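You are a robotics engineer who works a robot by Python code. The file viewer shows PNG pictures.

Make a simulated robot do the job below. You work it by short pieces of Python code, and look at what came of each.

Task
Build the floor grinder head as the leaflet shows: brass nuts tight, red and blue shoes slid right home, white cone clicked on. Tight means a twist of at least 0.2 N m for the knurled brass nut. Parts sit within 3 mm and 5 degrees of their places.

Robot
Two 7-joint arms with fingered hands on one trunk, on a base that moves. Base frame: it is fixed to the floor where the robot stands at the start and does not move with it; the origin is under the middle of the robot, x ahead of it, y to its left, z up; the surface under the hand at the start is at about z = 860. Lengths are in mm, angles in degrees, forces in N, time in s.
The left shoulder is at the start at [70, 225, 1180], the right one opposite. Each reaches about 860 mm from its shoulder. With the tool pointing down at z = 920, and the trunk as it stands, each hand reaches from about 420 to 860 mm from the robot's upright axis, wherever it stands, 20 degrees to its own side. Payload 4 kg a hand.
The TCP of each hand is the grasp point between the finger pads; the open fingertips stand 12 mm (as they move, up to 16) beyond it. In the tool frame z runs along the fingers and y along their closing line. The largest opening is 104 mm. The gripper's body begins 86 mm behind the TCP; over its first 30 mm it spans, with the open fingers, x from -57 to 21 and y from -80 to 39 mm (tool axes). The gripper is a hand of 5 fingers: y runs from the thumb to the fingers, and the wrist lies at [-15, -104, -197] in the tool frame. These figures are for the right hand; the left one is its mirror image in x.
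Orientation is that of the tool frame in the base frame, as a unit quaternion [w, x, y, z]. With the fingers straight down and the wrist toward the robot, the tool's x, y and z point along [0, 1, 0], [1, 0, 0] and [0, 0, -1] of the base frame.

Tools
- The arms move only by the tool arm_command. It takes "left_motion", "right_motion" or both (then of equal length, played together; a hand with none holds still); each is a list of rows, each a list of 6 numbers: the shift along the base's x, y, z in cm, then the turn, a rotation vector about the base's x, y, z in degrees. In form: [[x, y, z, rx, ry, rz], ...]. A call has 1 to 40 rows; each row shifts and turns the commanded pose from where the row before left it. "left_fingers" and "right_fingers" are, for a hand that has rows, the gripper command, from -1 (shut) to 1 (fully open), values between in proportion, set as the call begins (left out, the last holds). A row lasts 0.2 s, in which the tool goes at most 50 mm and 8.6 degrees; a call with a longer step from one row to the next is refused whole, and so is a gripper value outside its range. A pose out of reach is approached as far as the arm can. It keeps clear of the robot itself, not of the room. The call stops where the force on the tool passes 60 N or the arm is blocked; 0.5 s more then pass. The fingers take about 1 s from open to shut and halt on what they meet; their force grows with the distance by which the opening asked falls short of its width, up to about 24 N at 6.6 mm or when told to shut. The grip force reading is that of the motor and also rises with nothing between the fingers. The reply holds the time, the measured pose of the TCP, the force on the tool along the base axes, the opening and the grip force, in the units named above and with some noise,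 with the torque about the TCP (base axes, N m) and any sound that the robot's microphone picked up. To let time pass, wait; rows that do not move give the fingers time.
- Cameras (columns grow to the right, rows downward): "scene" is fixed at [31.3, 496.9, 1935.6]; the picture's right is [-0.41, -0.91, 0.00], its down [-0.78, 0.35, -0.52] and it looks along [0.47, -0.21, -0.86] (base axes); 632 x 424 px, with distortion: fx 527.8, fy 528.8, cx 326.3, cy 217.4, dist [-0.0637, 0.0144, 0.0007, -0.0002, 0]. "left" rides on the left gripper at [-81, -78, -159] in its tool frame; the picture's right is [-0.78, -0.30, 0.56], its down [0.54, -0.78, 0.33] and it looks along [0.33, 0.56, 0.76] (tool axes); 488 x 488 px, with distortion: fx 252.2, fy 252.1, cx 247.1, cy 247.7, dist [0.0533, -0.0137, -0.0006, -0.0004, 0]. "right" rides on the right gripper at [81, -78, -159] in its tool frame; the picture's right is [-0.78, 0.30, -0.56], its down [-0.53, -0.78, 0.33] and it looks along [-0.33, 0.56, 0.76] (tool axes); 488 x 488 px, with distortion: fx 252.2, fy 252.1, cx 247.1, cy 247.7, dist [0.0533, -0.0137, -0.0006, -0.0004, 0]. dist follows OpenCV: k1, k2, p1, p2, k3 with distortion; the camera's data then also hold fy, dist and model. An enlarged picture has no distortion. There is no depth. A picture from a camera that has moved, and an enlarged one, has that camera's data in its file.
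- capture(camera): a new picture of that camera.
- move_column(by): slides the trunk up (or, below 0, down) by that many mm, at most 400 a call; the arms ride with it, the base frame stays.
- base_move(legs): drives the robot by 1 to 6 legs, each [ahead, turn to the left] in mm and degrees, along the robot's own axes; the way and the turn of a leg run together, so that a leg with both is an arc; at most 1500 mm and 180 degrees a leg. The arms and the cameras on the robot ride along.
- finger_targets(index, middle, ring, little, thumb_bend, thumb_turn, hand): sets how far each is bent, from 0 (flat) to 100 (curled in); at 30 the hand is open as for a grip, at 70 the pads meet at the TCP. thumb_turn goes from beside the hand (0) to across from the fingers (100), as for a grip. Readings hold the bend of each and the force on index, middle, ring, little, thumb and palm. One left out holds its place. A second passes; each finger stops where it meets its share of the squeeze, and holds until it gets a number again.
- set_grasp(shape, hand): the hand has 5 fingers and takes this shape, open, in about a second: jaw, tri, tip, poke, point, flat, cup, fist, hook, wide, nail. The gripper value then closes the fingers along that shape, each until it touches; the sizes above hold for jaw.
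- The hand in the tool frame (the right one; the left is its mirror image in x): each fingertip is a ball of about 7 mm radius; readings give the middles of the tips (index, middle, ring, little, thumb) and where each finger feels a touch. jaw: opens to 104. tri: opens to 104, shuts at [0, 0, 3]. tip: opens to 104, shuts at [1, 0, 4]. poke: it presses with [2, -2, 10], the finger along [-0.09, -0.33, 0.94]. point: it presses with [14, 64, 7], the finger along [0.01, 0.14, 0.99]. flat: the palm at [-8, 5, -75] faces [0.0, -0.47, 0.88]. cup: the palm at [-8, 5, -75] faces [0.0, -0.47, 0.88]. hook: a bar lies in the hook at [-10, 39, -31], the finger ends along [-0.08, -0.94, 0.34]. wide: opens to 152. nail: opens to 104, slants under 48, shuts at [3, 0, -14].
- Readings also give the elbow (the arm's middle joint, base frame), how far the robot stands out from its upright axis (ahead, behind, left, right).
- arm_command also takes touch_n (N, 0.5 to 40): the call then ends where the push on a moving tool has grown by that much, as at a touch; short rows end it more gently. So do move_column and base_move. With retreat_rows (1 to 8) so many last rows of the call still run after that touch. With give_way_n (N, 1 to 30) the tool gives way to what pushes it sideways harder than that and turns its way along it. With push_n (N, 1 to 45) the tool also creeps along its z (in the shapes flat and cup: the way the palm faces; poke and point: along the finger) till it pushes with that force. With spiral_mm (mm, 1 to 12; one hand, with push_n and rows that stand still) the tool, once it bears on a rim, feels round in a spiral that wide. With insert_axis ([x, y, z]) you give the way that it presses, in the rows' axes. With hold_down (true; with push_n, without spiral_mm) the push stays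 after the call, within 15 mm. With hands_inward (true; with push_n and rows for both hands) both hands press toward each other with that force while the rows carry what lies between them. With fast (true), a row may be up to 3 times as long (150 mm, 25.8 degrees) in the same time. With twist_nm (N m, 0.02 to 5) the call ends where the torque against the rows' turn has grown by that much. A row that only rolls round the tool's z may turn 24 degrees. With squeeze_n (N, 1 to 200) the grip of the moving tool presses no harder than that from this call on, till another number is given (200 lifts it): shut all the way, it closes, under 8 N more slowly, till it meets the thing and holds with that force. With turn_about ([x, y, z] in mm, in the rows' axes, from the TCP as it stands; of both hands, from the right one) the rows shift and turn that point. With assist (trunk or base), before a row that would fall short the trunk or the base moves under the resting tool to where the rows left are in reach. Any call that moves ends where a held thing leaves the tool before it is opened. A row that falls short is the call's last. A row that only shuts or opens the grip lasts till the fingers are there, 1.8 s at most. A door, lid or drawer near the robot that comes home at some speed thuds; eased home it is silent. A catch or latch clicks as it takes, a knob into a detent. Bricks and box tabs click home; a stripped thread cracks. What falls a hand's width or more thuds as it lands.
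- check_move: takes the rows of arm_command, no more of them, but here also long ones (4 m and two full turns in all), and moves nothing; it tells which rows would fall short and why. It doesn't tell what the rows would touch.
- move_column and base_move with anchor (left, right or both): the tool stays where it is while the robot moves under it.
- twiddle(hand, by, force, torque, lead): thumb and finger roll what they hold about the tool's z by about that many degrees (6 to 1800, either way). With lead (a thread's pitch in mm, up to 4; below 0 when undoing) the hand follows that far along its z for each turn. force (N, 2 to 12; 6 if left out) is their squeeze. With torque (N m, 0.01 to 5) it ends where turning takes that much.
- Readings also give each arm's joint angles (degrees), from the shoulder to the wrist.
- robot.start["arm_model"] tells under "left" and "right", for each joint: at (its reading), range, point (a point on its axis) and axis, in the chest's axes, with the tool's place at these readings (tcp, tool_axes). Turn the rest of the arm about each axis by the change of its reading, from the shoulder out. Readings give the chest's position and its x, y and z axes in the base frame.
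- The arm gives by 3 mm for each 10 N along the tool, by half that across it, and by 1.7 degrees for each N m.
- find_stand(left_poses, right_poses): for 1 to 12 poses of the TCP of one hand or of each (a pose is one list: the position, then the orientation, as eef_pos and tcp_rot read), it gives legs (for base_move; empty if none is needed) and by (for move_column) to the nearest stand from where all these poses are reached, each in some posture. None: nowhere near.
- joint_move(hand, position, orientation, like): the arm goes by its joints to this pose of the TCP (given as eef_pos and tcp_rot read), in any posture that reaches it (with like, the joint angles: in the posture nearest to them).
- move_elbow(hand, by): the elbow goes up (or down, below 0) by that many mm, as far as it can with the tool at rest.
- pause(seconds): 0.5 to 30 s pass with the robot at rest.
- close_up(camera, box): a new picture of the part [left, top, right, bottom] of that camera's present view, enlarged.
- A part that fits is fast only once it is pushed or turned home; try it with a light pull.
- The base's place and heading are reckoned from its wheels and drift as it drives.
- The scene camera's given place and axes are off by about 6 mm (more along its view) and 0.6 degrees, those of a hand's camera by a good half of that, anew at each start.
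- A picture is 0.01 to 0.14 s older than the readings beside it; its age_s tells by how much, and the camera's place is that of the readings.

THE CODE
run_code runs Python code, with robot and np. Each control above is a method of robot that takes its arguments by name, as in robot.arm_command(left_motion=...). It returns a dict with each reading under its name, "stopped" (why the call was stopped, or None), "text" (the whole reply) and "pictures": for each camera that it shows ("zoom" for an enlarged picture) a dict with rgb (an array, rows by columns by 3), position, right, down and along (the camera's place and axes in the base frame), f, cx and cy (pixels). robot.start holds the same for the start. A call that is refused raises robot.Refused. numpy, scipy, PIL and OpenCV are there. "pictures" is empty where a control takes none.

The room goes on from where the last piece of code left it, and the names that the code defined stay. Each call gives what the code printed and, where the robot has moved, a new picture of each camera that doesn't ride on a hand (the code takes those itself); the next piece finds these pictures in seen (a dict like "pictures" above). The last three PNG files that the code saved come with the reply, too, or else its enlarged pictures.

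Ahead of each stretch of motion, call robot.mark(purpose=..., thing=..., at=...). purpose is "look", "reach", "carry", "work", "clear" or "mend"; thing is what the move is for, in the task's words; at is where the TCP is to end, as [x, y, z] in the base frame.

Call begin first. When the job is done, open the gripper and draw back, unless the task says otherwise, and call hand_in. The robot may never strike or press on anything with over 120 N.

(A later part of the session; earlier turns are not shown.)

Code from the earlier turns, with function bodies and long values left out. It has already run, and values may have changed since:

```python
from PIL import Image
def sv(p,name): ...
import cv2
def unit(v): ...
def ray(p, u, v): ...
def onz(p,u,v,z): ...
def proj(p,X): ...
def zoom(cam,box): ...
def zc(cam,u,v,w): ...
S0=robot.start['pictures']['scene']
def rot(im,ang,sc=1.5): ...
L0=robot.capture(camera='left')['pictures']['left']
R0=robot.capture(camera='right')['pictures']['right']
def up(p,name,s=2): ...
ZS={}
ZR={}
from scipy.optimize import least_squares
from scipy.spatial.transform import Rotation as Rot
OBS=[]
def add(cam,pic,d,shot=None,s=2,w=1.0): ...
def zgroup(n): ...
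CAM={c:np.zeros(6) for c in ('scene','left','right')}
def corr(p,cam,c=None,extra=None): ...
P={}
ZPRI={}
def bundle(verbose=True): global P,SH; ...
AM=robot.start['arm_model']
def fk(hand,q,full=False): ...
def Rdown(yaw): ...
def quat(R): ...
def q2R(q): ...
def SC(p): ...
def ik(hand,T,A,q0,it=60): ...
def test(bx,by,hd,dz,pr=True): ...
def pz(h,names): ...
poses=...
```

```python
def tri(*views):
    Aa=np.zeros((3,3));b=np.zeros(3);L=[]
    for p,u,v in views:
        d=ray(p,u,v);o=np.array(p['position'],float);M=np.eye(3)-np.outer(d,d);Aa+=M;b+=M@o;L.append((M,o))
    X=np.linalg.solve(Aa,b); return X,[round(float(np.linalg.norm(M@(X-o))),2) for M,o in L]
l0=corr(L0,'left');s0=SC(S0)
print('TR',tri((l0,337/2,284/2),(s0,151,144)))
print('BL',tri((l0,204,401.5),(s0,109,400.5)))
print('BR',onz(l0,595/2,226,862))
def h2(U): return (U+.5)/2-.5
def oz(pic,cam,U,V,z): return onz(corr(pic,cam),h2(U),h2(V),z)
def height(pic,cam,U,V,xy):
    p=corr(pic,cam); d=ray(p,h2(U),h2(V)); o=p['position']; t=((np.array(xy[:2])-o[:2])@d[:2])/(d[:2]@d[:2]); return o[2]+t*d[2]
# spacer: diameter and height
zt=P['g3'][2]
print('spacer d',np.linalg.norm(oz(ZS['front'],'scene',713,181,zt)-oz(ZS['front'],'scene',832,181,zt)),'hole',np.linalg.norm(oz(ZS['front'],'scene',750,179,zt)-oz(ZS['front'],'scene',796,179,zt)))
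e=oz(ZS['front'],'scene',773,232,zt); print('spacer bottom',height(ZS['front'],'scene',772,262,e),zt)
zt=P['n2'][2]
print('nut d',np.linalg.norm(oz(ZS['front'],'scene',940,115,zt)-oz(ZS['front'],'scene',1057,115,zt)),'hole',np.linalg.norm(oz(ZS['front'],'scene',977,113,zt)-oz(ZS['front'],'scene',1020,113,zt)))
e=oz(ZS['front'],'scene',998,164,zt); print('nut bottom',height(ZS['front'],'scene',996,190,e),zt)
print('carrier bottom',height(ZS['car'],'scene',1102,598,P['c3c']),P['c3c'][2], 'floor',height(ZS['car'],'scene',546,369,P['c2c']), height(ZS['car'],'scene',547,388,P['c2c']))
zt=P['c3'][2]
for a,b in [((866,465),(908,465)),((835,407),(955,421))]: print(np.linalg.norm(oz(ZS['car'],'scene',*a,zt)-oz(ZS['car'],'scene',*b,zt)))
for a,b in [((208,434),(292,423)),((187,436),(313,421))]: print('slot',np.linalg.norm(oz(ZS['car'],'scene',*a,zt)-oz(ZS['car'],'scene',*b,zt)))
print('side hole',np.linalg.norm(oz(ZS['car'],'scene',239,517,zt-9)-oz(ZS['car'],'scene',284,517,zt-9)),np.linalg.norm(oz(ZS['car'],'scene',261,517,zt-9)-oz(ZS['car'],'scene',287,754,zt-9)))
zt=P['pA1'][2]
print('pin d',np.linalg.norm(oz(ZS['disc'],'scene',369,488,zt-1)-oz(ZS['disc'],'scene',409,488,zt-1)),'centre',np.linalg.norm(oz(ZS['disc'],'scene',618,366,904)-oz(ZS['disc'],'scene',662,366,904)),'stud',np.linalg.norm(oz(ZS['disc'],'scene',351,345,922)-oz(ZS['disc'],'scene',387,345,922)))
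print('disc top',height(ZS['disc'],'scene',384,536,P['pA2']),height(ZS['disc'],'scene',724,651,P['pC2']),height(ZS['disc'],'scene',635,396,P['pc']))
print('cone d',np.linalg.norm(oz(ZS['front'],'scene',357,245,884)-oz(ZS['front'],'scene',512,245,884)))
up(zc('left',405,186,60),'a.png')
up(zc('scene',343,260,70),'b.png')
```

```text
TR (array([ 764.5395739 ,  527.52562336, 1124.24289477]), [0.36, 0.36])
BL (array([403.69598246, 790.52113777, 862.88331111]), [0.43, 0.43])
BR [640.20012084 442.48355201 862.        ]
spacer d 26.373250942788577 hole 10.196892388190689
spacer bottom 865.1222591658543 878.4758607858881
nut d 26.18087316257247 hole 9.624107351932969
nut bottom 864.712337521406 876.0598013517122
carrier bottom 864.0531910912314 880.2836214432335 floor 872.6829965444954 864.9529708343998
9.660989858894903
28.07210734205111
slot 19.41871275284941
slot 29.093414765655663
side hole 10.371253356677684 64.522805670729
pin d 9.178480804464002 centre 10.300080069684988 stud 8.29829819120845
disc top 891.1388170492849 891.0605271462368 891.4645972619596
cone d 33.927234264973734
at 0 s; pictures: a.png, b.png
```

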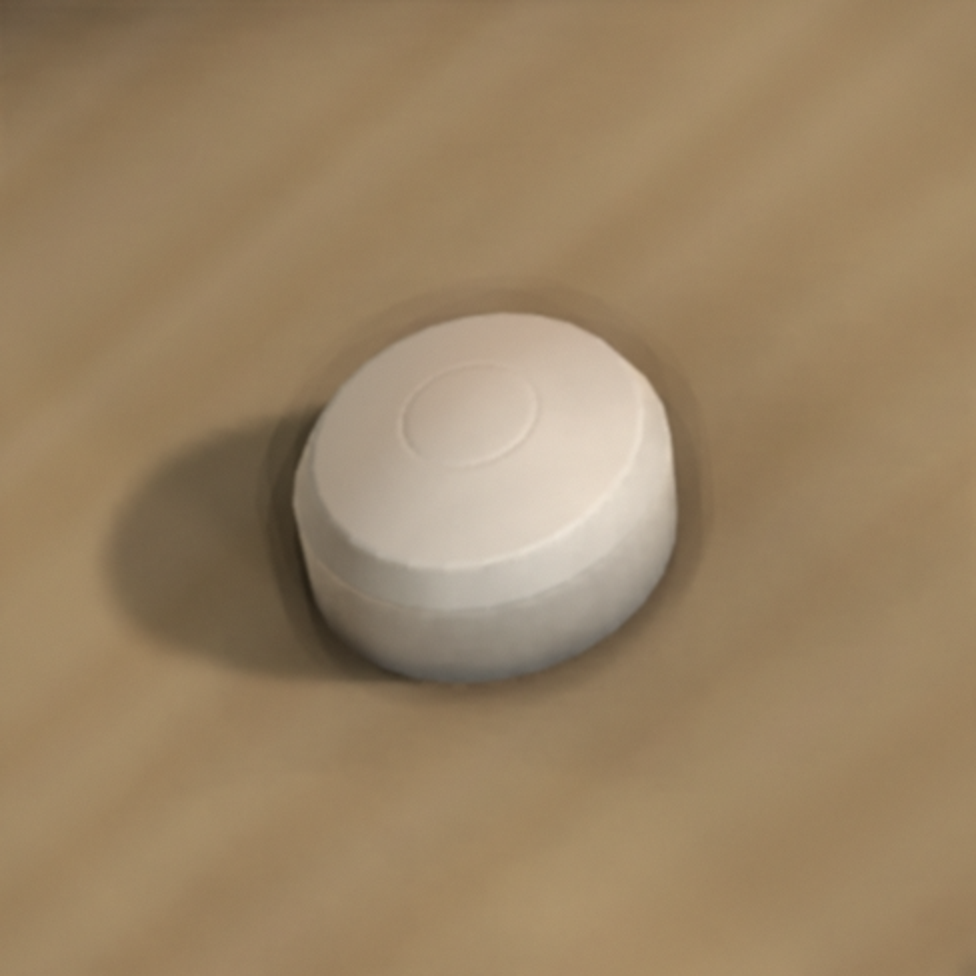

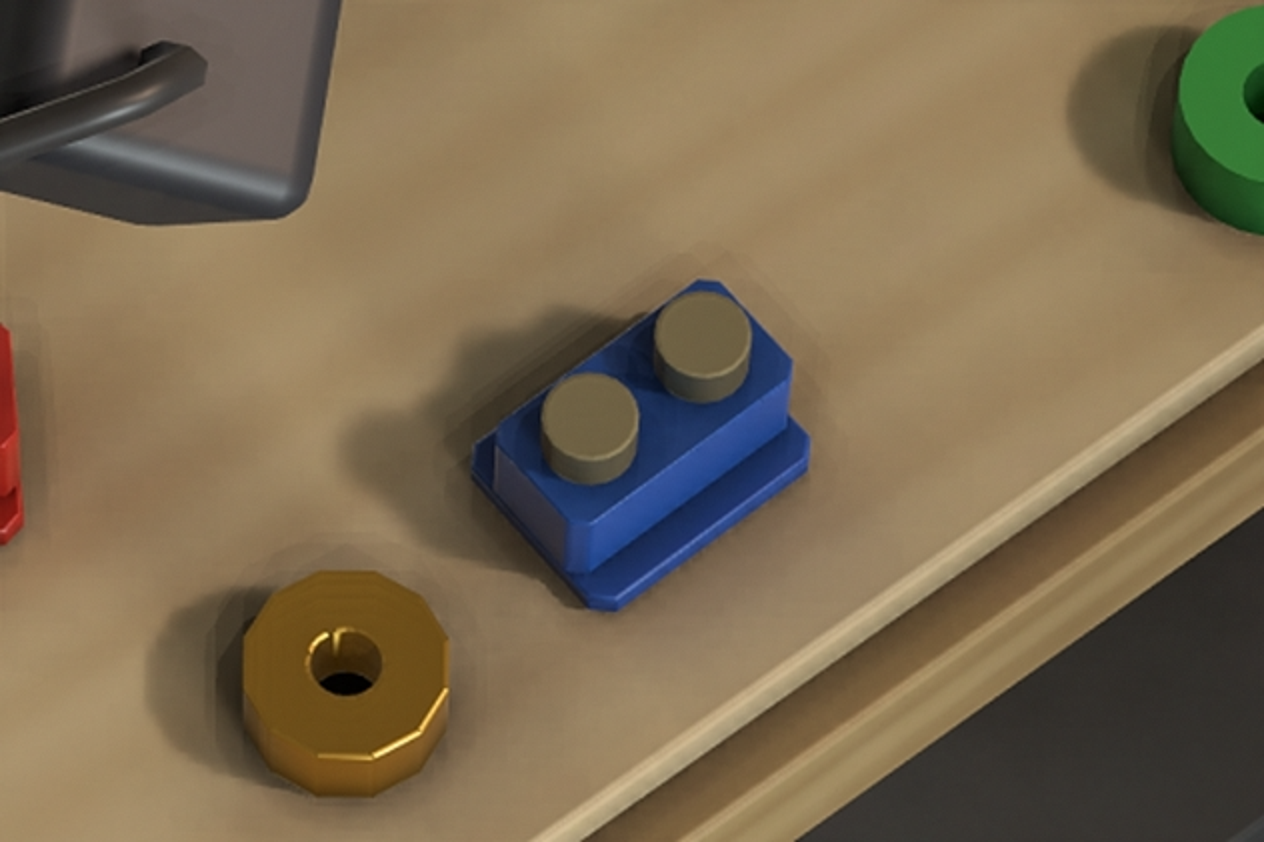

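```python
poses={'left':[('cone',577,250,880,-30),('g1',795,406,875,-10),('g4',490,139,875,-48),('n1',470,280,875,-48),('b1',483,233,880,13),('r1',525,320,880,-21),('c3',682,216,875,-32),('b2',841,202,880,30),('r2',800,94,880,-17),('A',668,43,920,-108),('A2',738,21,920,-108),('B',693,-69,920,-48),('B2',643,-117,920,-48),('B3',745,-20,920,-48),('C',584,-34,920,12),('C2',600,-105,920,12),('C3',570,35,920,12)],
'right':[('g5',821,-60,875,30),('g6',903,-257,875,0),('n3',935,-302,875,-5),('r3',923,-153,880,-20),('b3',892,-10,880,14),('r2',800,94,880,-17),('b2',841,202,880,30),('A',668,43,920,72),('A2',738,21,920,72),('A3',600,65,920,72),('B',693,-69,920,-48),('B2',643,-117,920,-48),('C',584,-34,920,12),('C2',600,-105,920,12),('b1',483,233,880,13),('c1',703,359,875,74),('c2',800,282,875,77)]}
for c in [(90,15,20,0),(90,15,20,60),(70,15,25,40),(110,15,15,40)]:
    print(c); test(*c)
```

```text
(90, 15, 20, 0)
left  cone:0/42 g1:19/17 g4:0/27 n1:0/27 b1:0/16 r1:0/31 c3:0/39 b2:58/7 r2:52/0 A:30/0 A2:139/0 B:0/2 B2:0/2 B3:63/0 C:0/9 C2:77/0 C3:0/18
right  g5:0/58 g6:0/54 n3:0/34 r3:0/48 b3:0/54 r2:0/39 b2:0/29 A:0/43 A2:0/51 A3:0/29 B:0/20 B2:0/16 C:0/8 C2:0/8 b1:0/23 c1:0/11 c2:36/20
(90, 15, 20, 60)
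left  cone:0/46 g1:34/17 g4:0/32 n1:0/32 b1:0/21 r1:0/36 c3:0/37 b2:69/8 r2:35/4 A:39/5 A2:140/6 B:0/1 B2:0/1 B3:103/0 C:0/9 C2:80/0 C3:0/17
right  g5:0/64 g6:0/47 n3:0/22 r3:0/41 b3:0/48 r2:0/37 b2:0/25 A:0/46 A2:0/56 A3:0/33 B:0/23 B2:0/19 C:0/12 C2:0/12 b1:0/22 c1:14/0 c2:54/19
(70, 15, 25, 40)
left  cone:0/46 g1:74/16 g4:0/39 n1:0/38 b1:0/22 r1:0/43 c3:0/27 b2:158/7 r2:150/5 A:160/0 A2:188/6 B:120/0 B2:150/0 B3:167/0 C:0/2 C2:189/0 C3:0/14
right  g5:0/64 g6:0/47 n3:0/19 r3:0/42 b3:0/49 r2:0/38 b2:0/32 A:0/45 A2:0/55 A3:0/31 B:0/21 B2:0/17 C:0/11 C2:0/11 b1:0/29 c1:0/16 c2:43/19
(110, 15, 15, 40)
left  cone:0/35 g1:0/32 g4:0/22 n1:0/22 b1:0/12 r1:0/26 c3:0/48 b2:6/7 r2:0/16 A:0/17 A2:60/0 B:0/13 B2:0/11 B3:0/12 C:0/13 C2:0/2 C3:0/22
right  g5:0/60 g6:0/52 n3:0/31 r3:0/45 b3:0/47 r2:0/35 b2:0/20 A:0/45 A2:0/53 A3:0/32 B:0/23 B2:0/19 C:0/11 C2:0/10 b1:0/16 c1:75/0 c2:47/2
at 0 s; pictures: none, as the robot has not moved
```

```python
poses={'left':[('cone',577,250,880,-30),('g1',795,406,875,-10),('g4',490,139,875,-48),('n1',470,280,875,-48),('b1',483,233,880,13),('r1',525,320,880,-21),('c1',703,359,875,74),('c2',800,282,875,77),('c3',682,216,875,-32),('b2',841,202,880,30),('r2',800,94,880,-17),('A',668,43,920,-108),('A+',668,43,920,72),('A2',738,21,920,-108),('B',693,-69,920,-48),('B2',643,-117,920,-48),('B3',745,-20,920,-48),('C',584,-34,920,12),('C2',600,-105,920,12),('C3',570,35,920,12)],
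'right':[('g5',821,-60,875,30),('g6',903,-257,875,0),('n3',935,-302,875,-5),('r3',923,-153,880,-20),('b3',892,-10,880,14),('r2',800,94,880,-17),('b2',841,202,880,30),('A',668,43,920,72),('A2',738,21,920,72),('A3',600,65,920,72),('B',693,-69,920,-48),('B2',643,-117,920,-48),('B3',745,-20,920,-48),('C',584,-34,920,12),('C2',600,-105,920,12),('b1',483,233,880,13)]}
for c in [(125,5,5,30),(120,8,8,40),(135,0,0,40)]:
    print(c); test(*c)
```

```text
(125, 5, 5, 30)
left  cone:0/24 g1:0/57 g4:0/11 n1:0/13 b1:0/1 r1:0/17 c1:0/29 c2:0/31 c3:0/46 b2:0/36 r2:0/37 A:0/40 A+:0/17 A2:0/22 B:0/30 B2:0/26 B3:0/32 C:0/22 C2:0/11 C3:0/27
right  g5:0/49 g6:0/45 n3:0/17 r3:0/31 b3:0/29 r2:0/19 b2:51/7 A:0/51 A2:0/47 A3:0/38 B:0/25 B2:0/23 B3:0/27 C:0/17 C2:0/15 b1:0/10
(120, 8, 8, 40)
left  cone:0/28 g1:0/51 g4:0/15 n1:0/17 b1:0/5 r1:0/20 c1:0/30 c2:0/25 c3:0/51 b2:0/29 r2:0/32 A:0/34 A+:0/12 A2:8/11 B:0/25 B2:0/21 B3:0/26 C:0/19 C2:0/11 C3:0/30
right  g5:0/53 g6:0/46 n3:0/21 r3:0/34 b3:0/34 r2:0/23 b2:17/0 A:0/50 A2:0/51 A3:0/37 B:0/25 B2:0/22 B3:0/27 C:0/15 C2:0/14 b1:0/14
(135, 0, 0, 40)
left  cone:0/20 g1:0/58 g4:0/7 n1:0/11 b1:28/0 r1:0/14 c1:0/27 c2:0/30 c3:0/40 b2:0/37 r2:0/42 A:0/48 A+:0/19 A2:0/36 B:0/37 B2:0/33 B3:0/40 C:0/27 C2:0/17 C3:0/21
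right  g5:0/41 g6:0/39 n3:10/14 r3:0/16 b3:0/19 r2:0/10 b2:125/5 A:0/44 A2:0/39 A3:0/42 B:0/26 B2:0/25 B3:0/24 C:0/20 C2:0/18 b1:0/5
at 0 s; pictures: none, as the robot has not moved
```

```python
from scipy.spatial.transform import Slerp
from scipy.interpolate import PchipInterpolator
ST=dict(robot.start)
def upd(r):
    ST.update({k:v for k,v in r.items() if k not in('pictures',)}); return r
def pos(h): return np.array(ST[h+'_eef_pos'],float)
def rotm(h): return q2R(ST[h+'_tcp_rot'])
def yawof(R): return np.degrees(np.arctan2(R[1,1],R[0,1]))
def tips(h): return pos(h)+np.array(ST[h+'_fingertips'])@rotm(h).T
def show(r,hs=('left','right')):
    if isinstance(hs,str): hs=(hs,)
    print('t',r.get('t'),'stopped',r.get('stopped'))
    for h in hs:
        R=rotm(h)
        print(' ',h,pos(h),'yaw %.1f'%yawof(R),'z',R[:,2].round(3),'F',ST[h+'_force'],'T',ST[h+'_torque'],'w',ST[h+'_gripper_width'],'ff',ST[h+'_finger forces'],'q',np.round(ST[h+'_joint angles']))
    known=('t:','left_','right_','trunk travel','robot x','stands out','chest ')
    for l in r['text'].split('\n'):
        if not l.startswith(known) or 'touch' in l or 'mean' in l: print('  |',l)
def path(h,wps,R1=None,v=200,w=35,n=None,rfrac=(0,1),p0=None,R0_=None):
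    """smooth rows through waypoints; v mm/s mean speed, w deg/s"""
    p0=pos(h) if p0 is None else p0; Ra=rotm(h) if R0_ is None else R0_
    W=np.array([p0]+[np.array(x,float) for x in wps]); d=np.maximum(np.linalg.norm(np.diff(W,axis=0),axis=1),1e-3)
    s=np.concatenate([[0],np.cumsum(d**.75)]); s/=s[-1]; f=PchipInterpolator(s,W) if len(W)>2 else (lambda u: W[0]+np.outer(u,W[1]-W[0]))
    rv=np.zeros(3) if R1 is None else Rot.from_matrix(R1@Ra.T).as_rotvec(degrees=True)
    N=n or max(1,int(np.ceil(max(d.sum()/v,np.linalg.norm(rv)/w)/.2)))
    while True:
        u=np.linspace(0,1,N+1); e=.45*u+.55*(u*u*(3-2*u))
        X=f(e); g=np.clip((e-rfrac[0])/(rfrac[1]-rfrac[0]),0,1)
        rows=np.hstack([np.diff(X,axis=0)/10,np.outer(np.diff(g),rv)])
        if np.linalg.norm(rows[:,:3],axis=1).max()<=4.95 and np.linalg.norm(rows[:,3:],axis=1).max()<=8.5: break
        N+=1
    return rows.round(4).tolist()
Z6=[0,0,0,0,0,0]
def cmd(h,rows,fingers=None,quiet=False,**kw):
    a={h+'_motion':rows}
    if fingers is not None: a[h+'_fingers']=float(fingers)
    r=upd(robot.arm_command(**a,**kw))
    if not quiet: show(r,h)
    return r
def both(lrows,rrows,lf=None,rf=None,ldelay=0,rdelay=0,**kw):
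    lrows=[Z6]*ldelay+lrows; rrows=[Z6]*rdelay+rrows
    N=max(len(lrows),len(rrows)); a=dict(left_motion=lrows+[Z6]*(N-len(lrows)),right_motion=rrows+[Z6]*(N-len(rrows)))
    if lf is not None:a['left_fingers']=float(lf)
    if rf is not None:a['right_fingers']=float(rf)
    r=upd(robot.arm_command(**a,**kw)); show(r); return r
def chk(h,rows):
    t=robot.check_move(**{h+'_motion':rows})['text']; print('check',h,t); return t
def mark(p,t,at): robot.mark(purpose=p,thing=t,at=[round(float(x),1) for x in at])
r=robot.capture(camera='left'); print(r['text'], r.keys())
mark('reach','white cone',[577,250,876])
r=upd(robot.base_move(legs=[[125,5]])); print(r['text'])
```

```text
taken dict_keys(['stopped', 'text', 'taken', 'pictures'])
t: 1.4
left_eef_pos: [495.3, 490.1, 1168.8]
left_tcp_rot: [0.0, 0.676, 0.737, 0.0]
left_force: [-0.2, -0.1, -0.1]
left_torque: [0.0, 0.0, 0.01]
left_gripper_width: 103.6
left_finger_force: 0.0
left_shape: jaw
left_bend: [30.0, 30.0, 30.0, 30.0, 30.0, 97.0]
left_finger forces: [0.1, 0.0, 0.0, 0.0, 0.1, 0.0]
left_fingertips: [[-5.7, 57.8, 3.2], [10.8, 58.8, 4.3], [27.9, 59.9, -0.9], [43.1, 56.4, -19.0], [0.3, -58.4, 2.7]]
left_joint angles: [4.0, 84.8, 37.0, 113.4, 87.6, -95.4, 20.3]
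left_elbow: [164.8, 566.5, 1164.3]
right_eef_pos: [638.5, -8.0, 1195.8]
right_tcp_rot: [0.001, 0.676, 0.737, 0.0]
right_force: [-0.3, -0.4, 0.9]
right_torque: [0.04, -0.03, -0.03]
right_gripper_width: 103.6
right_finger_force: 0.1
right_shape: jaw
right_bend: [30.0, 30.0, 30.0, 30.0, 30.0, 97.0]
right_finger forces: [0.1, 0.0, 0.2, 0.0, 0.0, 0.0]
right_fingertips: [[6.5, 57.6, 2.4], [-10.6, 59.4, 3.6], [-28.9, 58.9, 0.1], [-42.9, 56.6, -20.1], [0.0, -59.5, 2.3]]
right_joint angles: [106.9, 26.4, -71.2, 103.6, -105.6, 103.1, -107.6]
right_elbow: [511.5, -317.1, 1277.0]
trunk travel left (down, up): [-675.0, 265.0]
robot x, y, heading: [122.6, 6.7, 5.0]
stands out: [586.0, 270.0, 619.0, 424.0]
chest position: [123.6, 5.1, 1179.7]
chest axes: [[0.9964, 0.085, 0.0022], [-0.085, 0.9964, 0.0002], [-0.0021, -0.0004, 1.0]]
at 1 s; pictures: scene
```

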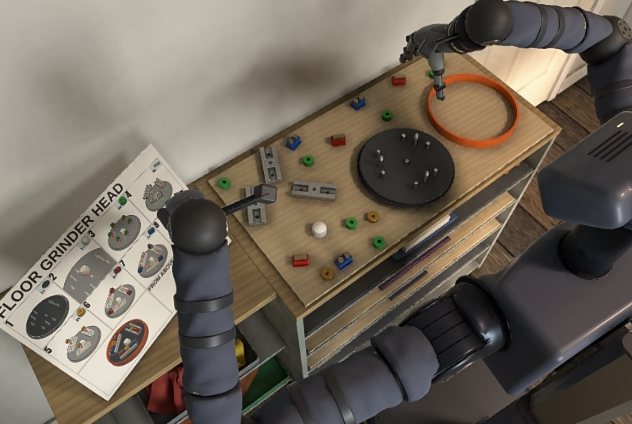

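```python
from scipy.ndimage import map_coordinates, gaussian_filter
def ortho(p,X,half,res=0.1,yaw=0):
    n=int(2*half/res)+1; g=(np.arange(n)-(n-1)/2)*res
    c,s=np.cos(np.radians(yaw)),np.sin(np.radians(yaw))
    A,B=np.meshgrid(-g,-g,indexing='ij')  # rows: -x, cols: -y  (x up, y left)
    W=np.stack([X[0]+c*A-s*B,X[1]+s*A+c*B,np.full_like(A,X[2])],-1).reshape(-1,3)
    uv=proj(p,W).reshape(n,n,2).astype(np.float32)
    return cv2.remap(p['rgb'],uv[...,0],uv[...,1],cv2.INTER_CUBIC,borderMode=cv2.BORDER_REPLICATE)
def fitcirc(p,X,radii,search=3,res=0.1,sig=0.25,angs=None,bright=False):
    half=max(radii)+search+1.5
    im=ortho(p,X,half,res); n=im.shape[0]; f=np.sqrt(im.astype(np.float32)+5)
    gr=np.stack([gaussian_filter(f[...,k],sig/res,order=(1,0)) for k in range(3)],-1); gc=np.stack([gaussian_filter(f[...,k],sig/res,order=(0,1)) for k in range(3)],-1)
    th=np.radians(np.arange(0,360,6) if angs is None else np.array(angs))
    def score(dr,dc):
        sc=0
        for r in radii:
            rr=(n-1)/2+dr[:,None]-r/res*np.cos(th); cc=(n-1)/2+dc[:,None]-r/res*np.sin(th)
            v=-(cv2.remap(gr,cc.astype(np.float32),rr.astype(np.float32),cv2.INTER_LINEAR)*np.cos(th)[None,:,None]+cv2.remap(gc,cc.astype(np.float32),rr.astype(np.float32),cv2.INTER_LINEAR)*np.sin(th)[None,:,None])
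            m=np.maximum(-v.sum(-1),0) if bright else np.linalg.norm(v,axis=-1)
            sc=sc+np.sqrt(m).mean(1)
        return sc
    g=np.arange(-search/res,search/res+.1,2.0); a,b=[x.ravel() for x in np.meshgrid(g,g)]; i=score(a,b).argmax()
    g=np.arange(-3,3.1,.25); a2,b2=[x.ravel() for x in np.meshgrid(g+a[i],g+b[i])]; s=score(a2,b2); j=s.argmax()
    Y=np.array([X[0]-a2[j]*res,X[1]-b2[j]*res,X[2]])
    v=im.copy()
    for r in radii:
        for t in th[::2]: cv2.circle(v,(int(round((n-1)/2+b2[j]-r/res*np.sin(t))),int(round((n-1)/2+a2[j]-r/res*np.cos(t)))),1,(255,0,255),-1)
    return Y,s[j]/len(radii),v
def mosaic(ims,name,labels=None,sz=200,cols=6):
    rows=(len(ims)+cols-1)//cols; M=np.zeros((rows*sz,min(cols,len(ims))*sz,3),np.uint8)
    for i,im in enumerate(ims):
        t=cv2.resize(im,(sz,sz),interpolation=cv2.INTER_AREA)
        if labels: cv2.putText(t,labels[i],(3,14),0,.5,(255,255,0),1)
        M[i//cols*sz:(i//cols+1)*sz,i%cols*sz:(i%cols+1)*sz]=t
    Image.fromarray(M).save(name)
def look(cam,X,half,full=None):
    """zoom on a ball of radius half round X; returns raw picture or None"""
    full=full or (S0 if cam=='scene' else robot.capture(camera=cam)['pictures'][cam])
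    q=corr(full,cam); X=np.array(X,float)
    if (X-q['position'])@q['along']<30: return None
    uv=proj(q,X)[0]; H,W=full['rgb'].shape[:2]
    if not(5<uv[0]<W-5 and 5<uv[1]<H-5): return None
    box=proj(q,X+half*np.array([[1,0,0],[-1,0,0],[0,1,0],[0,-1,0],[0,0,1],[0,0,-1],[.7,.7,0],[.7,-.7,0],[-.7,.7,0],[-.7,-.7,0]]))
    hw=np.abs(box-uv).max(0); w=max(2*hw[0],2*hw[1]*W/H,W/6); h=w*H/W; w=min(w,W);h=min(h,H)
    l=np.clip(uv[0]-w/2,0,W-w); t=np.clip(uv[1]-h/2,0,H-h)
    return zoom(cam,[l,t,l+w,t+h])
def radii_of(n):
    if n=='pc': return [5.05],True
    if n[0]=='p': return [4.55],True
    if n[0]=='g': return [5.05,13.05],False
    if n[0]=='n': return [4.8,12.85],False
    if n=='cone': return [6.0],False
    if n[0]=='c' and len(n)==2: return [4.8],False
    if n[0]=='b': return [6.1],False
def meas(cam,names,shot=None,search=3,out='a.png',pic=None):
    full=S0 if cam=='scene' else robot.capture(camera=cam)['pictures'][cam]
    res={};ims=[];lab=[]
    for n in names:
        rad,br=radii_of(n); z=pic or look(cam,P[n],max(rad)+search+2,full)
        if z is None: continue
        q=corr(z,cam); Y,s,v=fitcirc(q,P[n],rad,search,bright=br)
        res[n]=(z,proj(q,Y)[0],Y,s); ims.append(v); lab.append('%s %s %.2f'%(cam[0],n,s))
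    print(cam,' '.join('%s%s'%(n,(v[2]-P[n])[:2].round(1)) for n,v in res.items()))
    if out and ims: mosaic(ims,out,lab)
    return res
def keep(cam,res,shot,skip=(),only=None):
    for n,(z,uv,Y,s) in res.items():
        if n in skip or (only and n not in only): continue
        meta={k:v for k,v in z.items() if k!='rgb'}
        OBS.append((cam,meta,n,uv[0],uv[1],shot,0.7))
for n in P:
    if n[0]=='p': P[n]=P[n]-[0,0,1.1]
PINS=['pA1','pA2','pB1','pB2','pC1','pC2','pc']
ALL=PINS+['g%d'%i for i in range(1,7)]+['n1','n2','n3','c1','c2','c3','b1a','b1b','b2a','b2b','b3a','b3b']
mS=meas('scene',ALL,out='a.png')
mR1=meas('right',ALL,search=6,out='b.png')
mL1=meas('left',ALL,search=6,out='c.png')
```

```text
scene pA1[ 0.6 -0.4] pA2[ 0.3 -0.3] pB1[-0.  -0.5] pB2[ 0.  -0.5] pC1[-0.2 -0.4] pC2[ 0.1 -0.3] pc[-0.1 -0.1] g1[0.1 0.1] g2[0.1 0. ] g3[-0.   0.1] g4[-0.1  0. ] g5[-0.5  0.1] g6[0.1 0.1] n1[ 0.1 -0.1] n2[ 0.1 -0. ] n3[-0.3  0.5] c1[0.1 0.1] c2[ 0.1 -0.1] c3[-0.2  0.1] b1a[-0.2  0.1] b1b[0.  0.1] b2a[ 0.5 -0. ] b2b[ 0.7 -0.1] b3a[ 0.  -0.2] b3b[ 0.3 -0.1]
right pA1[ 0.8 -0.6] pA2[ 0.5 -0.3] pB1[ 0.3 -1.3] pB2[-0.  -1.3] pC1[-0.5 -0.8] pC2[-0.2 -0.5] pc[ 0.3 -0.8] g2[1.2 0. ] g5[ 0.6 -1.4] g6[ 1.2 -2.5] n2[-0.   0.5] n3[-0.3  4.4] c2[1.7 0.3] c3[0.9 0.2] b2a[2.2 0. ] b2b[ 2.4 -0.2] b3a[ 1.8 -1.5] b3b[ 2.  -1.5]
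left g1[ 4.9 -1.1] g2[ 4.  -2.3] c1[ 3.6 -1.4] c2[ 4.5 -2.1] c3[ 3.1 -1.8] b2a[ 5.4 -2.9] b2b[ 5.6 -3. ]
at 1 s; pictures: a.png, b.png, c.png
```

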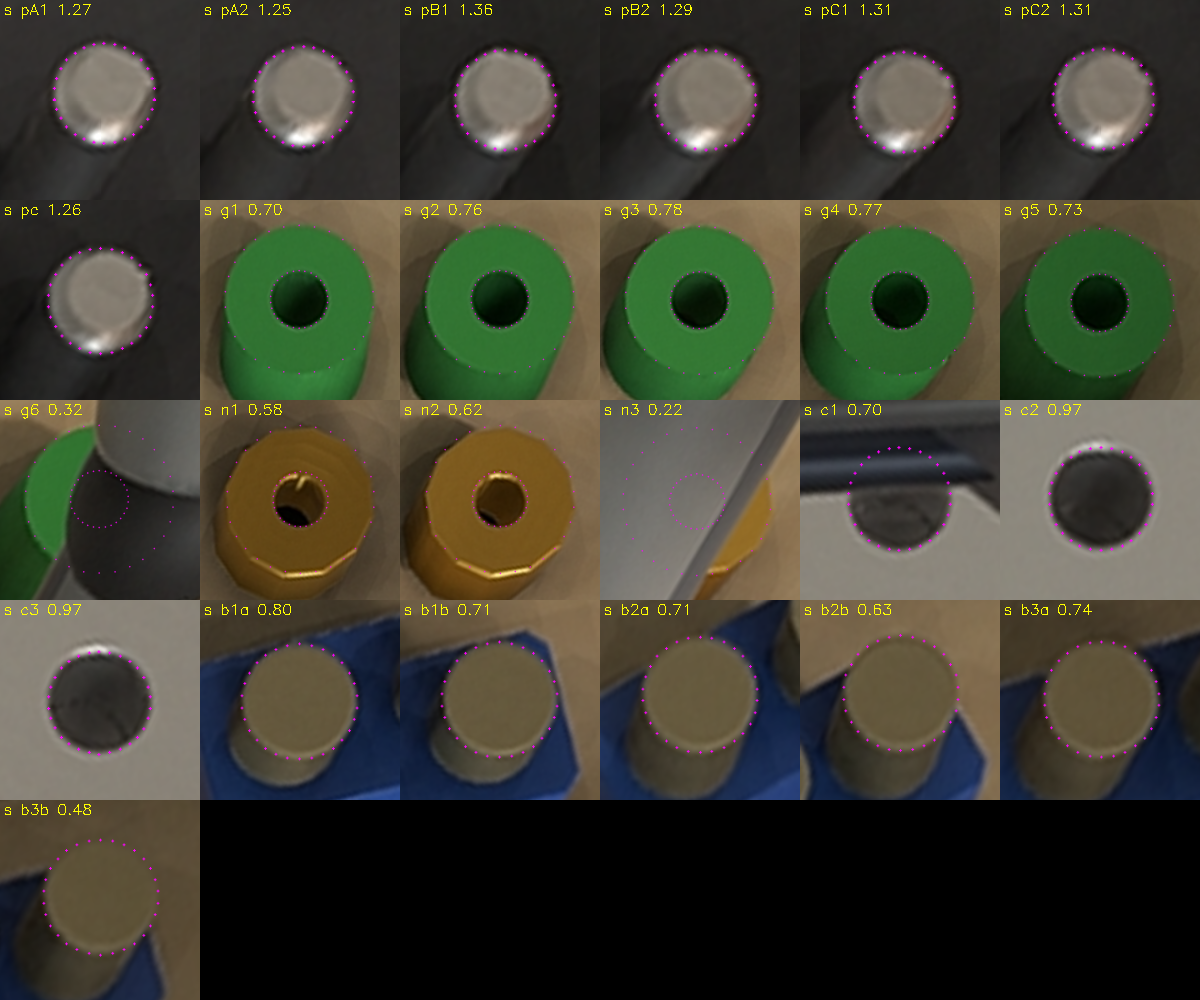

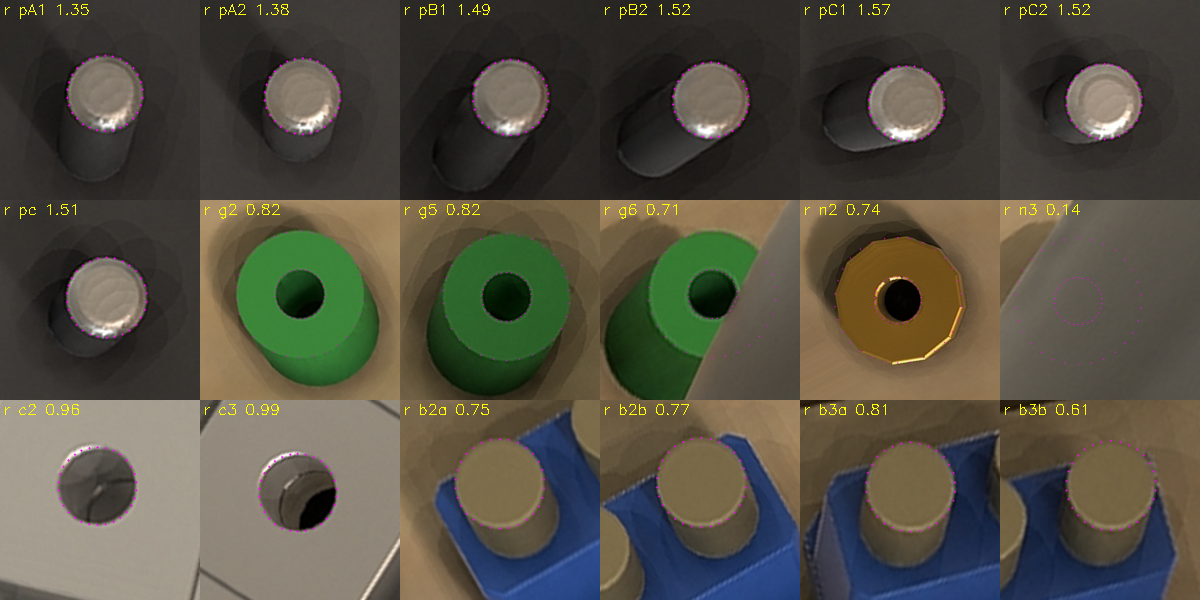

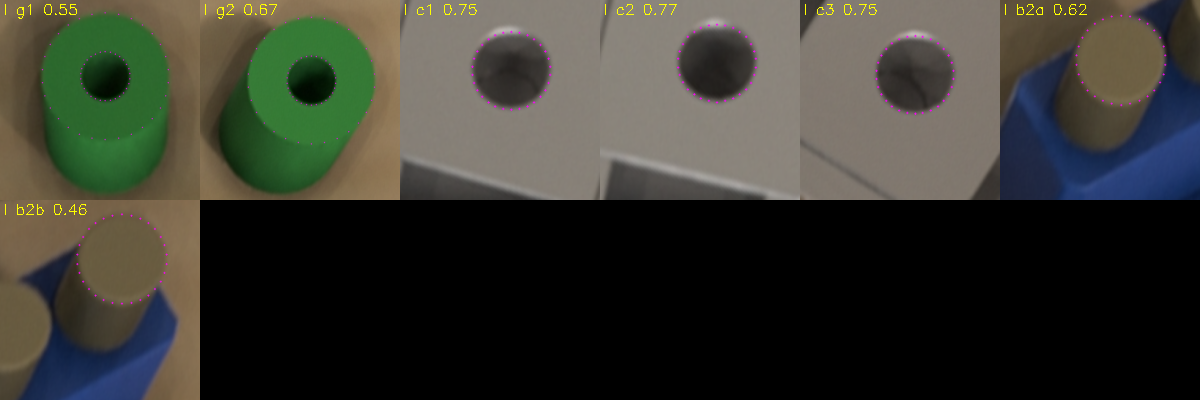

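```python
import inspect
OBS[:]=[o for o in OBS if not (o[2] in PINS)]
keep('scene',mS,'scene0',skip=('g6','n3','c1','b3b'))
keep('right',meas('right',PINS,pic=ZR['disc'],out=None),'right0')
keep('right',mR1,'right1',skip=('n3','b3b')); keep('left',mL1,'left1',skip=('b2b',))
EP=np.zeros(3)
def bundle(verbose=True):
    global SH,EP
    names=sorted({o[2] for o in OBS}); groups=sorted({zgroup(n) for n in names}); shots=sorted({o[5] for o in OBS if o[0]!='scene'})
    cams=['scene','left','right']; xy=[];zz={}
    for n in names:
        if n in P: X=P[n]
        else:
            o=[o for o in OBS if o[2]==n][0]; X=onz(corr(o[1],o[0]),o[3],o[4],890)
        xy+=list(X[:2]); zz[zgroup(n)]=X[2]
    x0=np.concatenate([CAM[c] for c in cams]+[SH.get(s,np.zeros(6)) for s in shots]+[xy,[zz[g] for g in groups],EP])
    o1=18+6*len(shots); o2=o1+2*len(names)
    ci=np.array([cams.index(o[0]) for o in OBS]); si=np.array([len(shots) if o[0]=='scene' else shots.index(o[5]) for o in OBS])
    ni=np.array([names.index(o[2]) for o in OBS]); gi=np.array([groups.index(zgroup(n)) for n in names])
    old=np.array([o[5] in('left0','right0') for o in OBS])
    def orth(p):
        U,_,Vt=np.linalg.svd(np.array([p['right'],p['down'],p['along']],float).T); return U@Vt
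    A=np.array([orth(o[1]) for o in OBS]); O=np.array([o[1]['position'] for o in OBS],float)
    F=np.array([o[1]['f'] for o in OBS]); C=np.array([[o[1]['cx'],o[1]['cy']] for o in OBS]); UV=np.array([[o[3],o[4]] for o in OBS]); Wt=np.array([o[6] for o in OBS])
    def res(x):
        Q=np.column_stack([x[o1:o2].reshape(-1,2),x[o2:-3][gi]])[ni]
        c=x[:18].reshape(3,6); sh=np.vstack([x[18:o1].reshape(-1,6),np.zeros(6)])
        Ro=Rot.from_euler('z',x[-1],degrees=True).as_matrix()
        Q=np.where(old[:,None],Q@Ro.T+[x[-3],x[-2],0],Q)
        o=O+np.einsum('nij,nj->ni',A,c[ci,:3])+sh[si,:3]
        B=Rot.from_rotvec(sh[:,3:],degrees=True).as_matrix()[si]@A@Rot.from_rotvec(c[:,3:],degrees=True).as_matrix()[ci]
        v=np.einsum('nji,nj->ni',B,Q-o); uv=v[:,:2]/v[:,2:]*F[:,None]+C
        return np.concatenate([((uv-UV)*Wt[:,None]/.6).ravel(),x[0:6]/np.array([5,5,8,.45,.45,.45]),x[6:18]/np.tile([2.5,2.5,4.5,.25,.25,.25],2),x[18:o1]/np.tile([.4,.4,.4,.08,.08,.08],len(shots)),x[-3:]/[2,2,.3],
            np.array([(x[o2+groups.index(g)]-v[0])/v[1] for g,v in ZPRI.items() if g in groups])])
    s=least_squares(res,x0,loss='soft_l1',f_scale=2); x=s.x
    for i,c in enumerate(cams): CAM[c]=x[6*i:6*i+6]
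    P.update({n:np.array([x[o1+2*i],x[o1+2*i+1],x[o2+gi[i]]]) for i,n in enumerate(names)}); SH={k:x[18+6*i:24+6*i] for i,k in enumerate(shots)}; EP=x[-3:]
    r=res(x)[:2*len(OBS)].reshape(-1,2)*0.6; sd=np.sqrt(np.diag(np.linalg.pinv(s.jac.T@s.jac)))
    if verbose:
        print('rms %.2f'%np.sqrt((r**2).mean()),'EP',EP.round(2))
        for o,e in zip(OBS,r):
            if np.hypot(*e)>1.8: print('  big',o[5],o[2],e.round(1))
        for i,c in enumerate(cams): print(c,CAM[c].round(2),sd[6*i:6*i+6].round(2))
        print({g:(round(x[o2+i],1),round(sd[o2+i],1)) for i,g in enumerate(groups)})
        print('max shot',np.abs(x[18:o1].reshape(-1,6)).max(0).round(2))
def pp(*ns):
    for n in ns: print(n,P[n].round(1),end='; ')
    print()
bundle(); pp('cone','pc','g3','g6','pA1','pA2')
zc_=zc('scene',319,229,106); up(zc_,'a.png'); ZS['cone']=zc_
lrows=path('left',[[545,350,1110],[577,250,970]],Rdown(-35),v=220)
rrows=path('right',[[680,-170,1170],[720,-290,1060]],Rdown(45),v=220)
print(robot.check_move(left_motion=lrows)['text']); print(robot.check_move(right_motion=rrows)['text'])
```

```text
right pA1[0.6 0.2] pA2[0.5 0.2] pB1[ 0.5 -0.2] pB2[ 0.5 -0.2] pC1[ 0.1 -0.1] pC2[0.3 0. ] pc[ 0.4 -0.1]
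rms 0.25 EP [ 0.52 -1.42  0.15]
scene [ 7.68  1.79 -4.88 -0.27  0.45  0.58] [3.04 2.73 5.8  0.12 0.13 0.15]
left [-0.81 -1.09 -6.24 -0.21  0.11 -0.06] [2.06 2.02 3.84 0.16 0.15 0.16]
right [-2.27 -0.68  6.48 -0.08  0.16 -0.04] [2.38 1.99 4.25 0.13 0.14 0.15]
{'c': (np.float64(883.4), np.float64(6.3)), 'cone': (np.float64(895.5), np.float64(10.1)), 'g': (np.float64(881.6), np.float64(6.3)), 'n': (np.float64(879.5), np.float64(6.3)), 'p': (np.float64(913.2), np.float64(6.0)), 'pc': (np.float64(905.8), np.float64(6.2)), 's': (np.float64(932.1), np.float64(5.9)), 'shoe': (np.float64(892.4), np.float64(6.2))}
max shot [0.11 0.11 0.59 0.05 0.16 0.02]
cone [576.3 249.2 895.5]; pc [647.5 -19.9 905.8]; g3 [561.5 173.8 881.6]; g6 [ 901.5 -257.   881.6]; pA1 [698.5  33.4 913.2]; pA2 [637.2  53.1 913.2]; 
every row is in reach
left fingertips at the last pose, as now bent (base frame): [[623.0, 212.0, 965.0], [633.0, 225.0, 964.0], [644.0, 238.0, 968.0], [650.0, 252.0, 987.0], [530.0, 284.0, 966.0]]
right hand would fall short: row 6, 7, 8 (row 6: joint 7 at its end (1 is at the shoulder); short by 19.0 mm and 2.0 degrees; another posture of the arm reaches the last pose; with assist the robot looks for a place from which the rows are in reach)
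right fingertips at the last pose, as now bent (base frame): [[759.0, -244.0, 1056.0], [772.0, -255.0, 1055.0], [784.0, -267.0, 1059.0], [793.0, -279.0, 1078.0], [680.0, -331.0, 1057.0]]
at 1 s; pictures: scene, a.png
```

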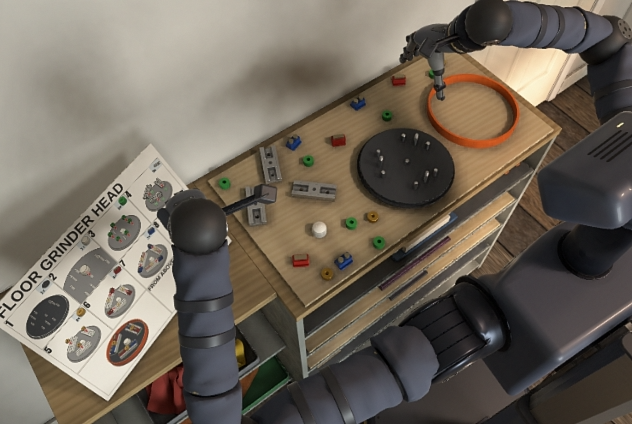

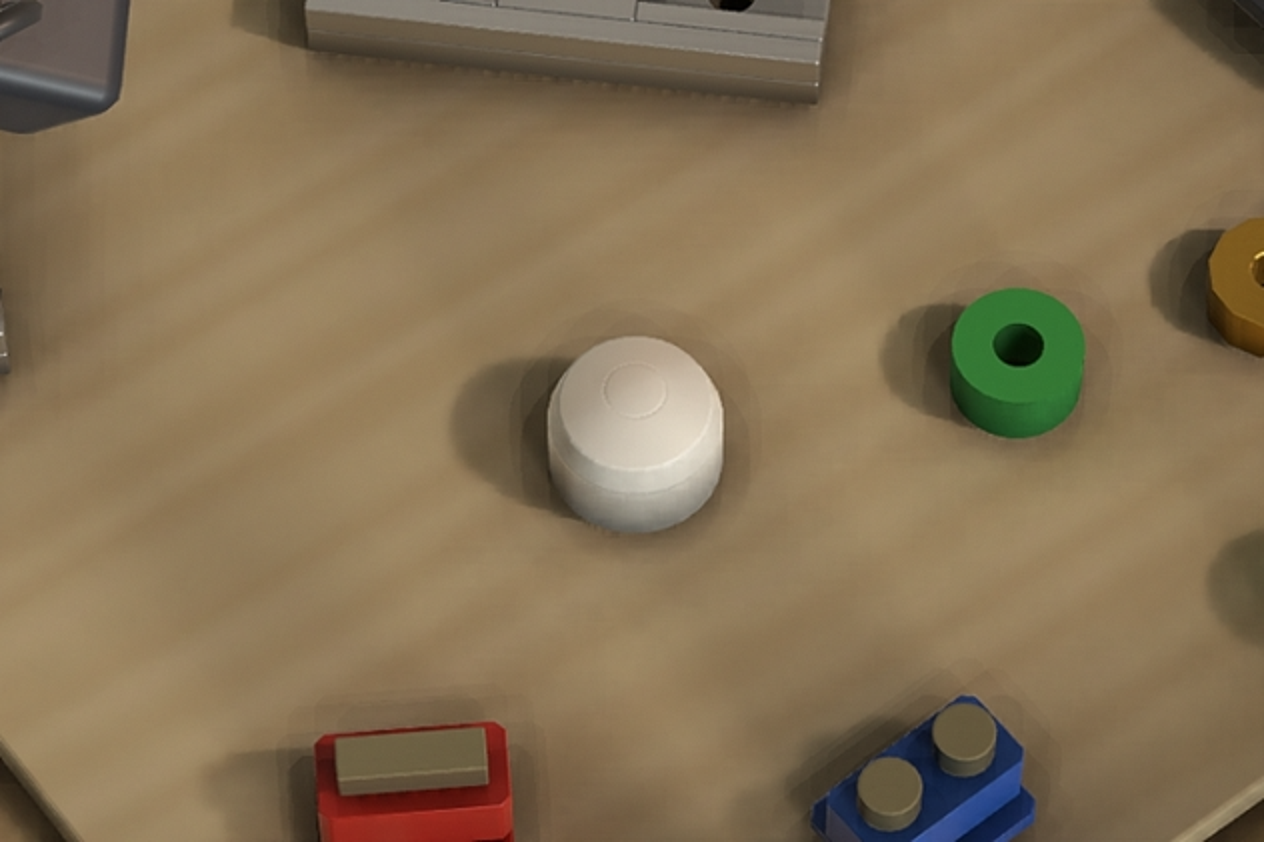

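```python
def chest():
    return np.array(ST['chest position']),np.array(ST['chest axes']).T
def ikw(h,X,R,q0):
    o,Rb=chest(); q,e,m,el=ik(h,Rb.T@(np.array(X)-o),Rb.T@R,q0); return q,e,m,Rb@el+o
for h,L in [('right',[('hover',720,-290,1060,45),('g6',903,-257,875,0),('n3',935,-302,875,-5),('r3',923,-153,880,-20),('A',668,43,920,72),('A2',738,21,920,72),('B',693,-69,920,-48),('B',693,-69,920,-5),('C',584,-34,920,12),('b1',483,233,880,13),('ring',690,-290,900,12)]),('left',[('cone',577,250,880,-35),('c1',703,359,875,74),('c2',800,282,875,77),('A',668,43,920,-108),('A+',668,43,920,72),('B',693,-69,920,-48),('C',584,-34,920,12),('n1',470,280,875,-48)])]:
    for nm,x,y,z,yw in L:
        s=''
        for q0 in ([50,45,0,90,-70,70,-80],[50,45,0,90,70,-70,60]):
            q,e,m,el=ikw(h,[x,y,z],Rdown(yw),q0); s+=f'  {np.round(q).astype(int)} e{e:.0f} m{m:.0f} elz{el[2]:.0f}'
        print(h[0],nm,yw,s)
```

```text
r hover 45   [  72   63  -51   90  -88   77 -172] e148 m0 elz1141  [ 72  64 -51  91  92 -77 -17] e0 m38 elz1141
r g6 0   [  83   34  -98   49 -104   43 -151] e0 m21 elz1142  [ 63  28 -45  49  42 -59  17] e0 m47 elz1056
r n3 -5   [  80   25  -91   25  -97   43 -167] e0 m5 elz1127  [ 71  22 -42  25  42 -52   7] e0 m23 elz1091
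r r3 -20   [  84   14 -102   36 -114   54 -120] e0 m34 elz1142  [ 71  12 -56  36  29 -65  49] e0 m34 elz1084
r A 72   [  85   31  -94   93  -91   47 -172] e79 m0 elz1154  [ 64  27 -64  94  73 -67  -9] e0 m48 elz1054
r A2 72   [  76   26  -78   75  -90   58 -172] e186 m0 elz1111  [ 66  23 -61  76  78 -68 -24] e0 m46 elz1061
r B -48   [ 102   19 -116   96 -110   90  -48] e0 m25 elz1236  [  94   22 -107   96   63  -98  129] e0 m17 elz1199
r B -5   [  93   36 -105  109 -130   75  -88] e0 m34 elz1188  [ 76  37 -84 109  42 -86  82] e0 m29 elz1113
r C 12   [  90   37 -104  129 -136   78  -88] e0 m15 elz1177  [ 75  39 -87 129  40 -87  83] e0 m15 elz1111
r b1 13   [  92  -18 -109   97 -126   83  -65] e0 m5 elz1184  [ 76 -14 -99  97  40 -96 103] e0 m9 elz1100
r ring 12   [  67   73  -77  109 -121   52 -142] e0 m30 elz1138  [ 32  64 -33 109  54 -65  27] e0 m35 elz1057
l cone -35   [  76   67  -94  121 -117   43 -158] e0 m14 elz1144  [ 31  57 -39 120  60 -64   8] e0 m24 elz1027
l c1 74   [  91   37 -111   85 -120   88  -57] e0 m27 elz1179  [ 76  39 -88  85  47 -98 115] e0 m17 elz1118
l c2 77   [  87   12 -109   49 -114   87  -67] e0 m28 elz1158  [ 72  13 -71  49  32 -98 103] e0 m17 elz1086
l A -108   [  69    7  -58   57  -88   88 -172] e458 m0 elz1075  [ 72  16 -69  68 101 -81 -66] e0 m34 elz1086
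l A+ 72   [ 100   -6 -116   74  -94   97  -36] e0 m17 elz1229  [  97   -4 -111   74   81 -101  144] e0 m14 elz1212
l B -48   [  92    8 -104   81 -103   42 -151] e0 m21 elz1188  [ 70   8 -74  81  58 -64  18] e0 m31 elz1076
l C 12   [ 102    0 -112  106 -118   82  -60] e0 m23 elz1243  [  91    3 -103  106   54  -92  114] e0 m23 elz1185
l n1 -48   [  42   85  -64  133 -105   40 -172] e79 m0 elz1150  [ -6  70  -8 133  73 -57 -12] e0 m11 elz1061
at 1 s; pictures: none, as the robot has not moved
```

```python
NW=np.array([np.cos(np.radians(12.3)),np.sin(np.radians(12.3)),0])
def handpts(h):
    s=1 if h=='right' else -1
    return np.array([[24*s,74,11],[-58*s,74,11],[0,-68,11],[100*s,-78,-159],[81*s,-100,-159],[-58*s,40,-90],[24*s,40,-90]])
def simj(h,q1):
    o,Rb=chest(); q0=np.array(ST[h+'_joint angles'])
    for u in np.linspace(0,1,9):
        T,A,pts,_=fk(h,q0+(q1-q0)*u,True); W=(T+handpts(h)@A.T)@Rb.T+o
        print((Rb@T+o).round(0),'wall gap %.0f'%(926-(W@NW).max()),'minz %.0f'%W[:,2].min(),'elbow',(Rb@pts[3]+o).round(0))
RW=[690,-270,1070]
q1,e,m,el=ikw('right',RW,Rdown(45),[50,45,0,90,70,-70,60]); print(q1.round(),e,m,el)
simj('right',q1)
```

```text
[ 72.  67. -51.  99.  93. -77. -10.] 4.1737861536536116e-13 38.14776953824938 [ 378.79316686 -497.02061679 1146.0734411 ]
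[ 639.   -8. 1196.] wall gap 227 minz 1185 elbow [ 511. -318. 1275.]
[ 578.   62. 1203.] wall gap 277 minz 1138 elbow [ 507. -345. 1251.]
[ 544.   96. 1289.] wall gap 293 minz 1197 elbow [ 499. -371. 1227.]
[ 585.   68. 1400.] wall gap 261 minz 1294 elbow [ 487. -396. 1206.]
[ 690.  -16. 1455.] wall gap 212 minz 1333 elbow [ 471. -420. 1187.]
[ 800. -123. 1411.] wall gap 132 minz 1243 elbow [ 451. -442. 1171.]
[ 848. -211. 1287.] wall gap 102 minz 1189 elbow [ 429. -462. 1159.]
[ 804. -257. 1151.] wall gap 112 minz 1125 elbow [ 405. -481. 1150.]
[ 690. -270. 1070.] wall gap 216 minz 1059 elbow [ 379. -497. 1146.]
at 1 s; pictures: none, as the robot has not moved
```

```python
mark('reach','green spacer',RW)
try:
    r=upd(robot.joint_move(hand='right',position=RW,orientation=quat(Rdown(45)),like=[float(x) for x in q1])); show(r,'right')
except robot.Refused as e: print('refused',e)
```

```text
t 8.2 stopped None
  right [ 689.8 -270.1 1069.2] yaw 45.1 z [ 0.002  0.004 -1.   ] F [-0.6, 0.8, -0.5] T [0.0, 0.0, 0.02] w 103.6 ff [0.0, 0.0, 0.1, 0.0, 0.0, 0.0] q [ 70.  67. -49.  99.  93. -77. -11.]
at 8 s; pictures: scene
```

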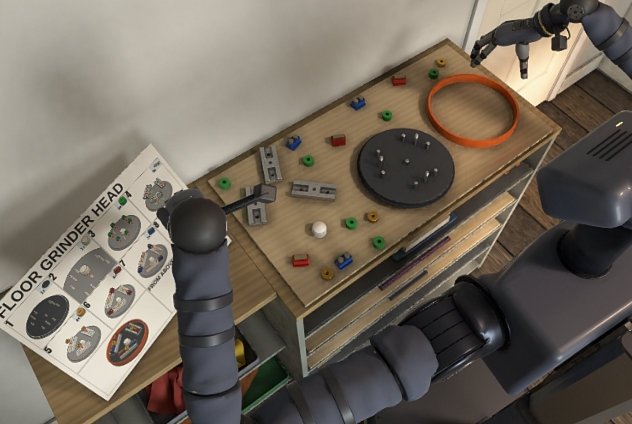

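```python
def gv(w): return w/52-1
mark('reach','white cone',[576,249,880])
r=upd(robot.set_grasp(shape='tri',hand='left'))
print(ST['left_fingertips'],ST['left_bend'])
lrows=path('left',[[545,350,1090],[576,249,945]],Rdown(-35),v=220)
r=cmd('left',lrows,gv(52)); print(ST['left_fingertips'],ST['left_bend'],ST['left_elbow'])
L=robot.capture(camera='left')['pictures']['left']; up(L,'a.png')
mR2=meas('right',ALL,search=5,out='b.png')
mL2=meas('left',ALL,search=6,out='c.png')
```

```text
[[-9.1, 58.5, 3.8], [9.7, 59.1, 4.5], [26.9, -5.6, -50.9], [36.0, -8.9, -54.6], [0.3, -58.4, 2.7]] [31.0, 30.0, 92.0, 92.0, 30.0, 97.0]
t 11.4 stopped None
  left [576.1 247.7 945.1] yaw -35.1 z [-0.006 -0.001 -1.   ] F [0.5, -1.3, 0.6] T [0.0, 0.03, -0.01] w 52.0 ff [0.0, 0.1, 0.0, 0.1, 0.0, 0.0] q [-48. 126.  30. 124.  77. -24.  31.]
  | left joints allow a turn about the tool's z of: [0.0, -90.0]
[[-8.5, 32.2, 3.6], [8.7, 32.9, 3.9], [24.3, -6.4, -54.9], [35.7, -7.9, -61.6], [0.1, -33.6, 3.6]] [50.0, 50.0, 95.0, 96.0, 50.0, 100.0] [313.2, 512.1, 1302.8]
right pA1[-0.9  4.4] pA2[-1.   4.6] pB1[-0.9  3.7] pB2[-1.1  3.3] pC1[-1.1  3.5] pc[-1.1  4. ] g2[-0.5  5.3] g5[-1.1  3.2] g6[-1.8  2.6] n3[-5.2  2.3] c2[-0.2  5.3] c3[-0.8  5.2] b2a[-5.1 -3.9] b2b[0.2 5.3] b3a[-0.6  3.6] b3b[-0.4  3.4]
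left pA1[ 4.4 -6.3] pA2[ 3.1 -6. ] pB1[ 4.3 -6.3] pC2[ 2.1 -6.3] pc[ 3.1 -6.3] g1[-1.2 -3.3] g2[ 4.8 -3.9] g3[ 1.5 -4. ] g4[ 1.  -4.3] g5[-0.8 -2. ] n1[ 0.3 -2.8] n2[ 1.6 -4.6] c1[ 2.8 -1.9] c2[-5.7 -3.7] c3[3.1 0.7] b1a[ 0.5 -3.4] b1b[ 0.7 -3.5] b2a[ 1.1 -0.7] b2b[-4.8 -2.8] b3a[-4.7 -0.3] b3b[-4.   0.7]
at 11 s; pictures: scene, a.png, b.png, c.png
```

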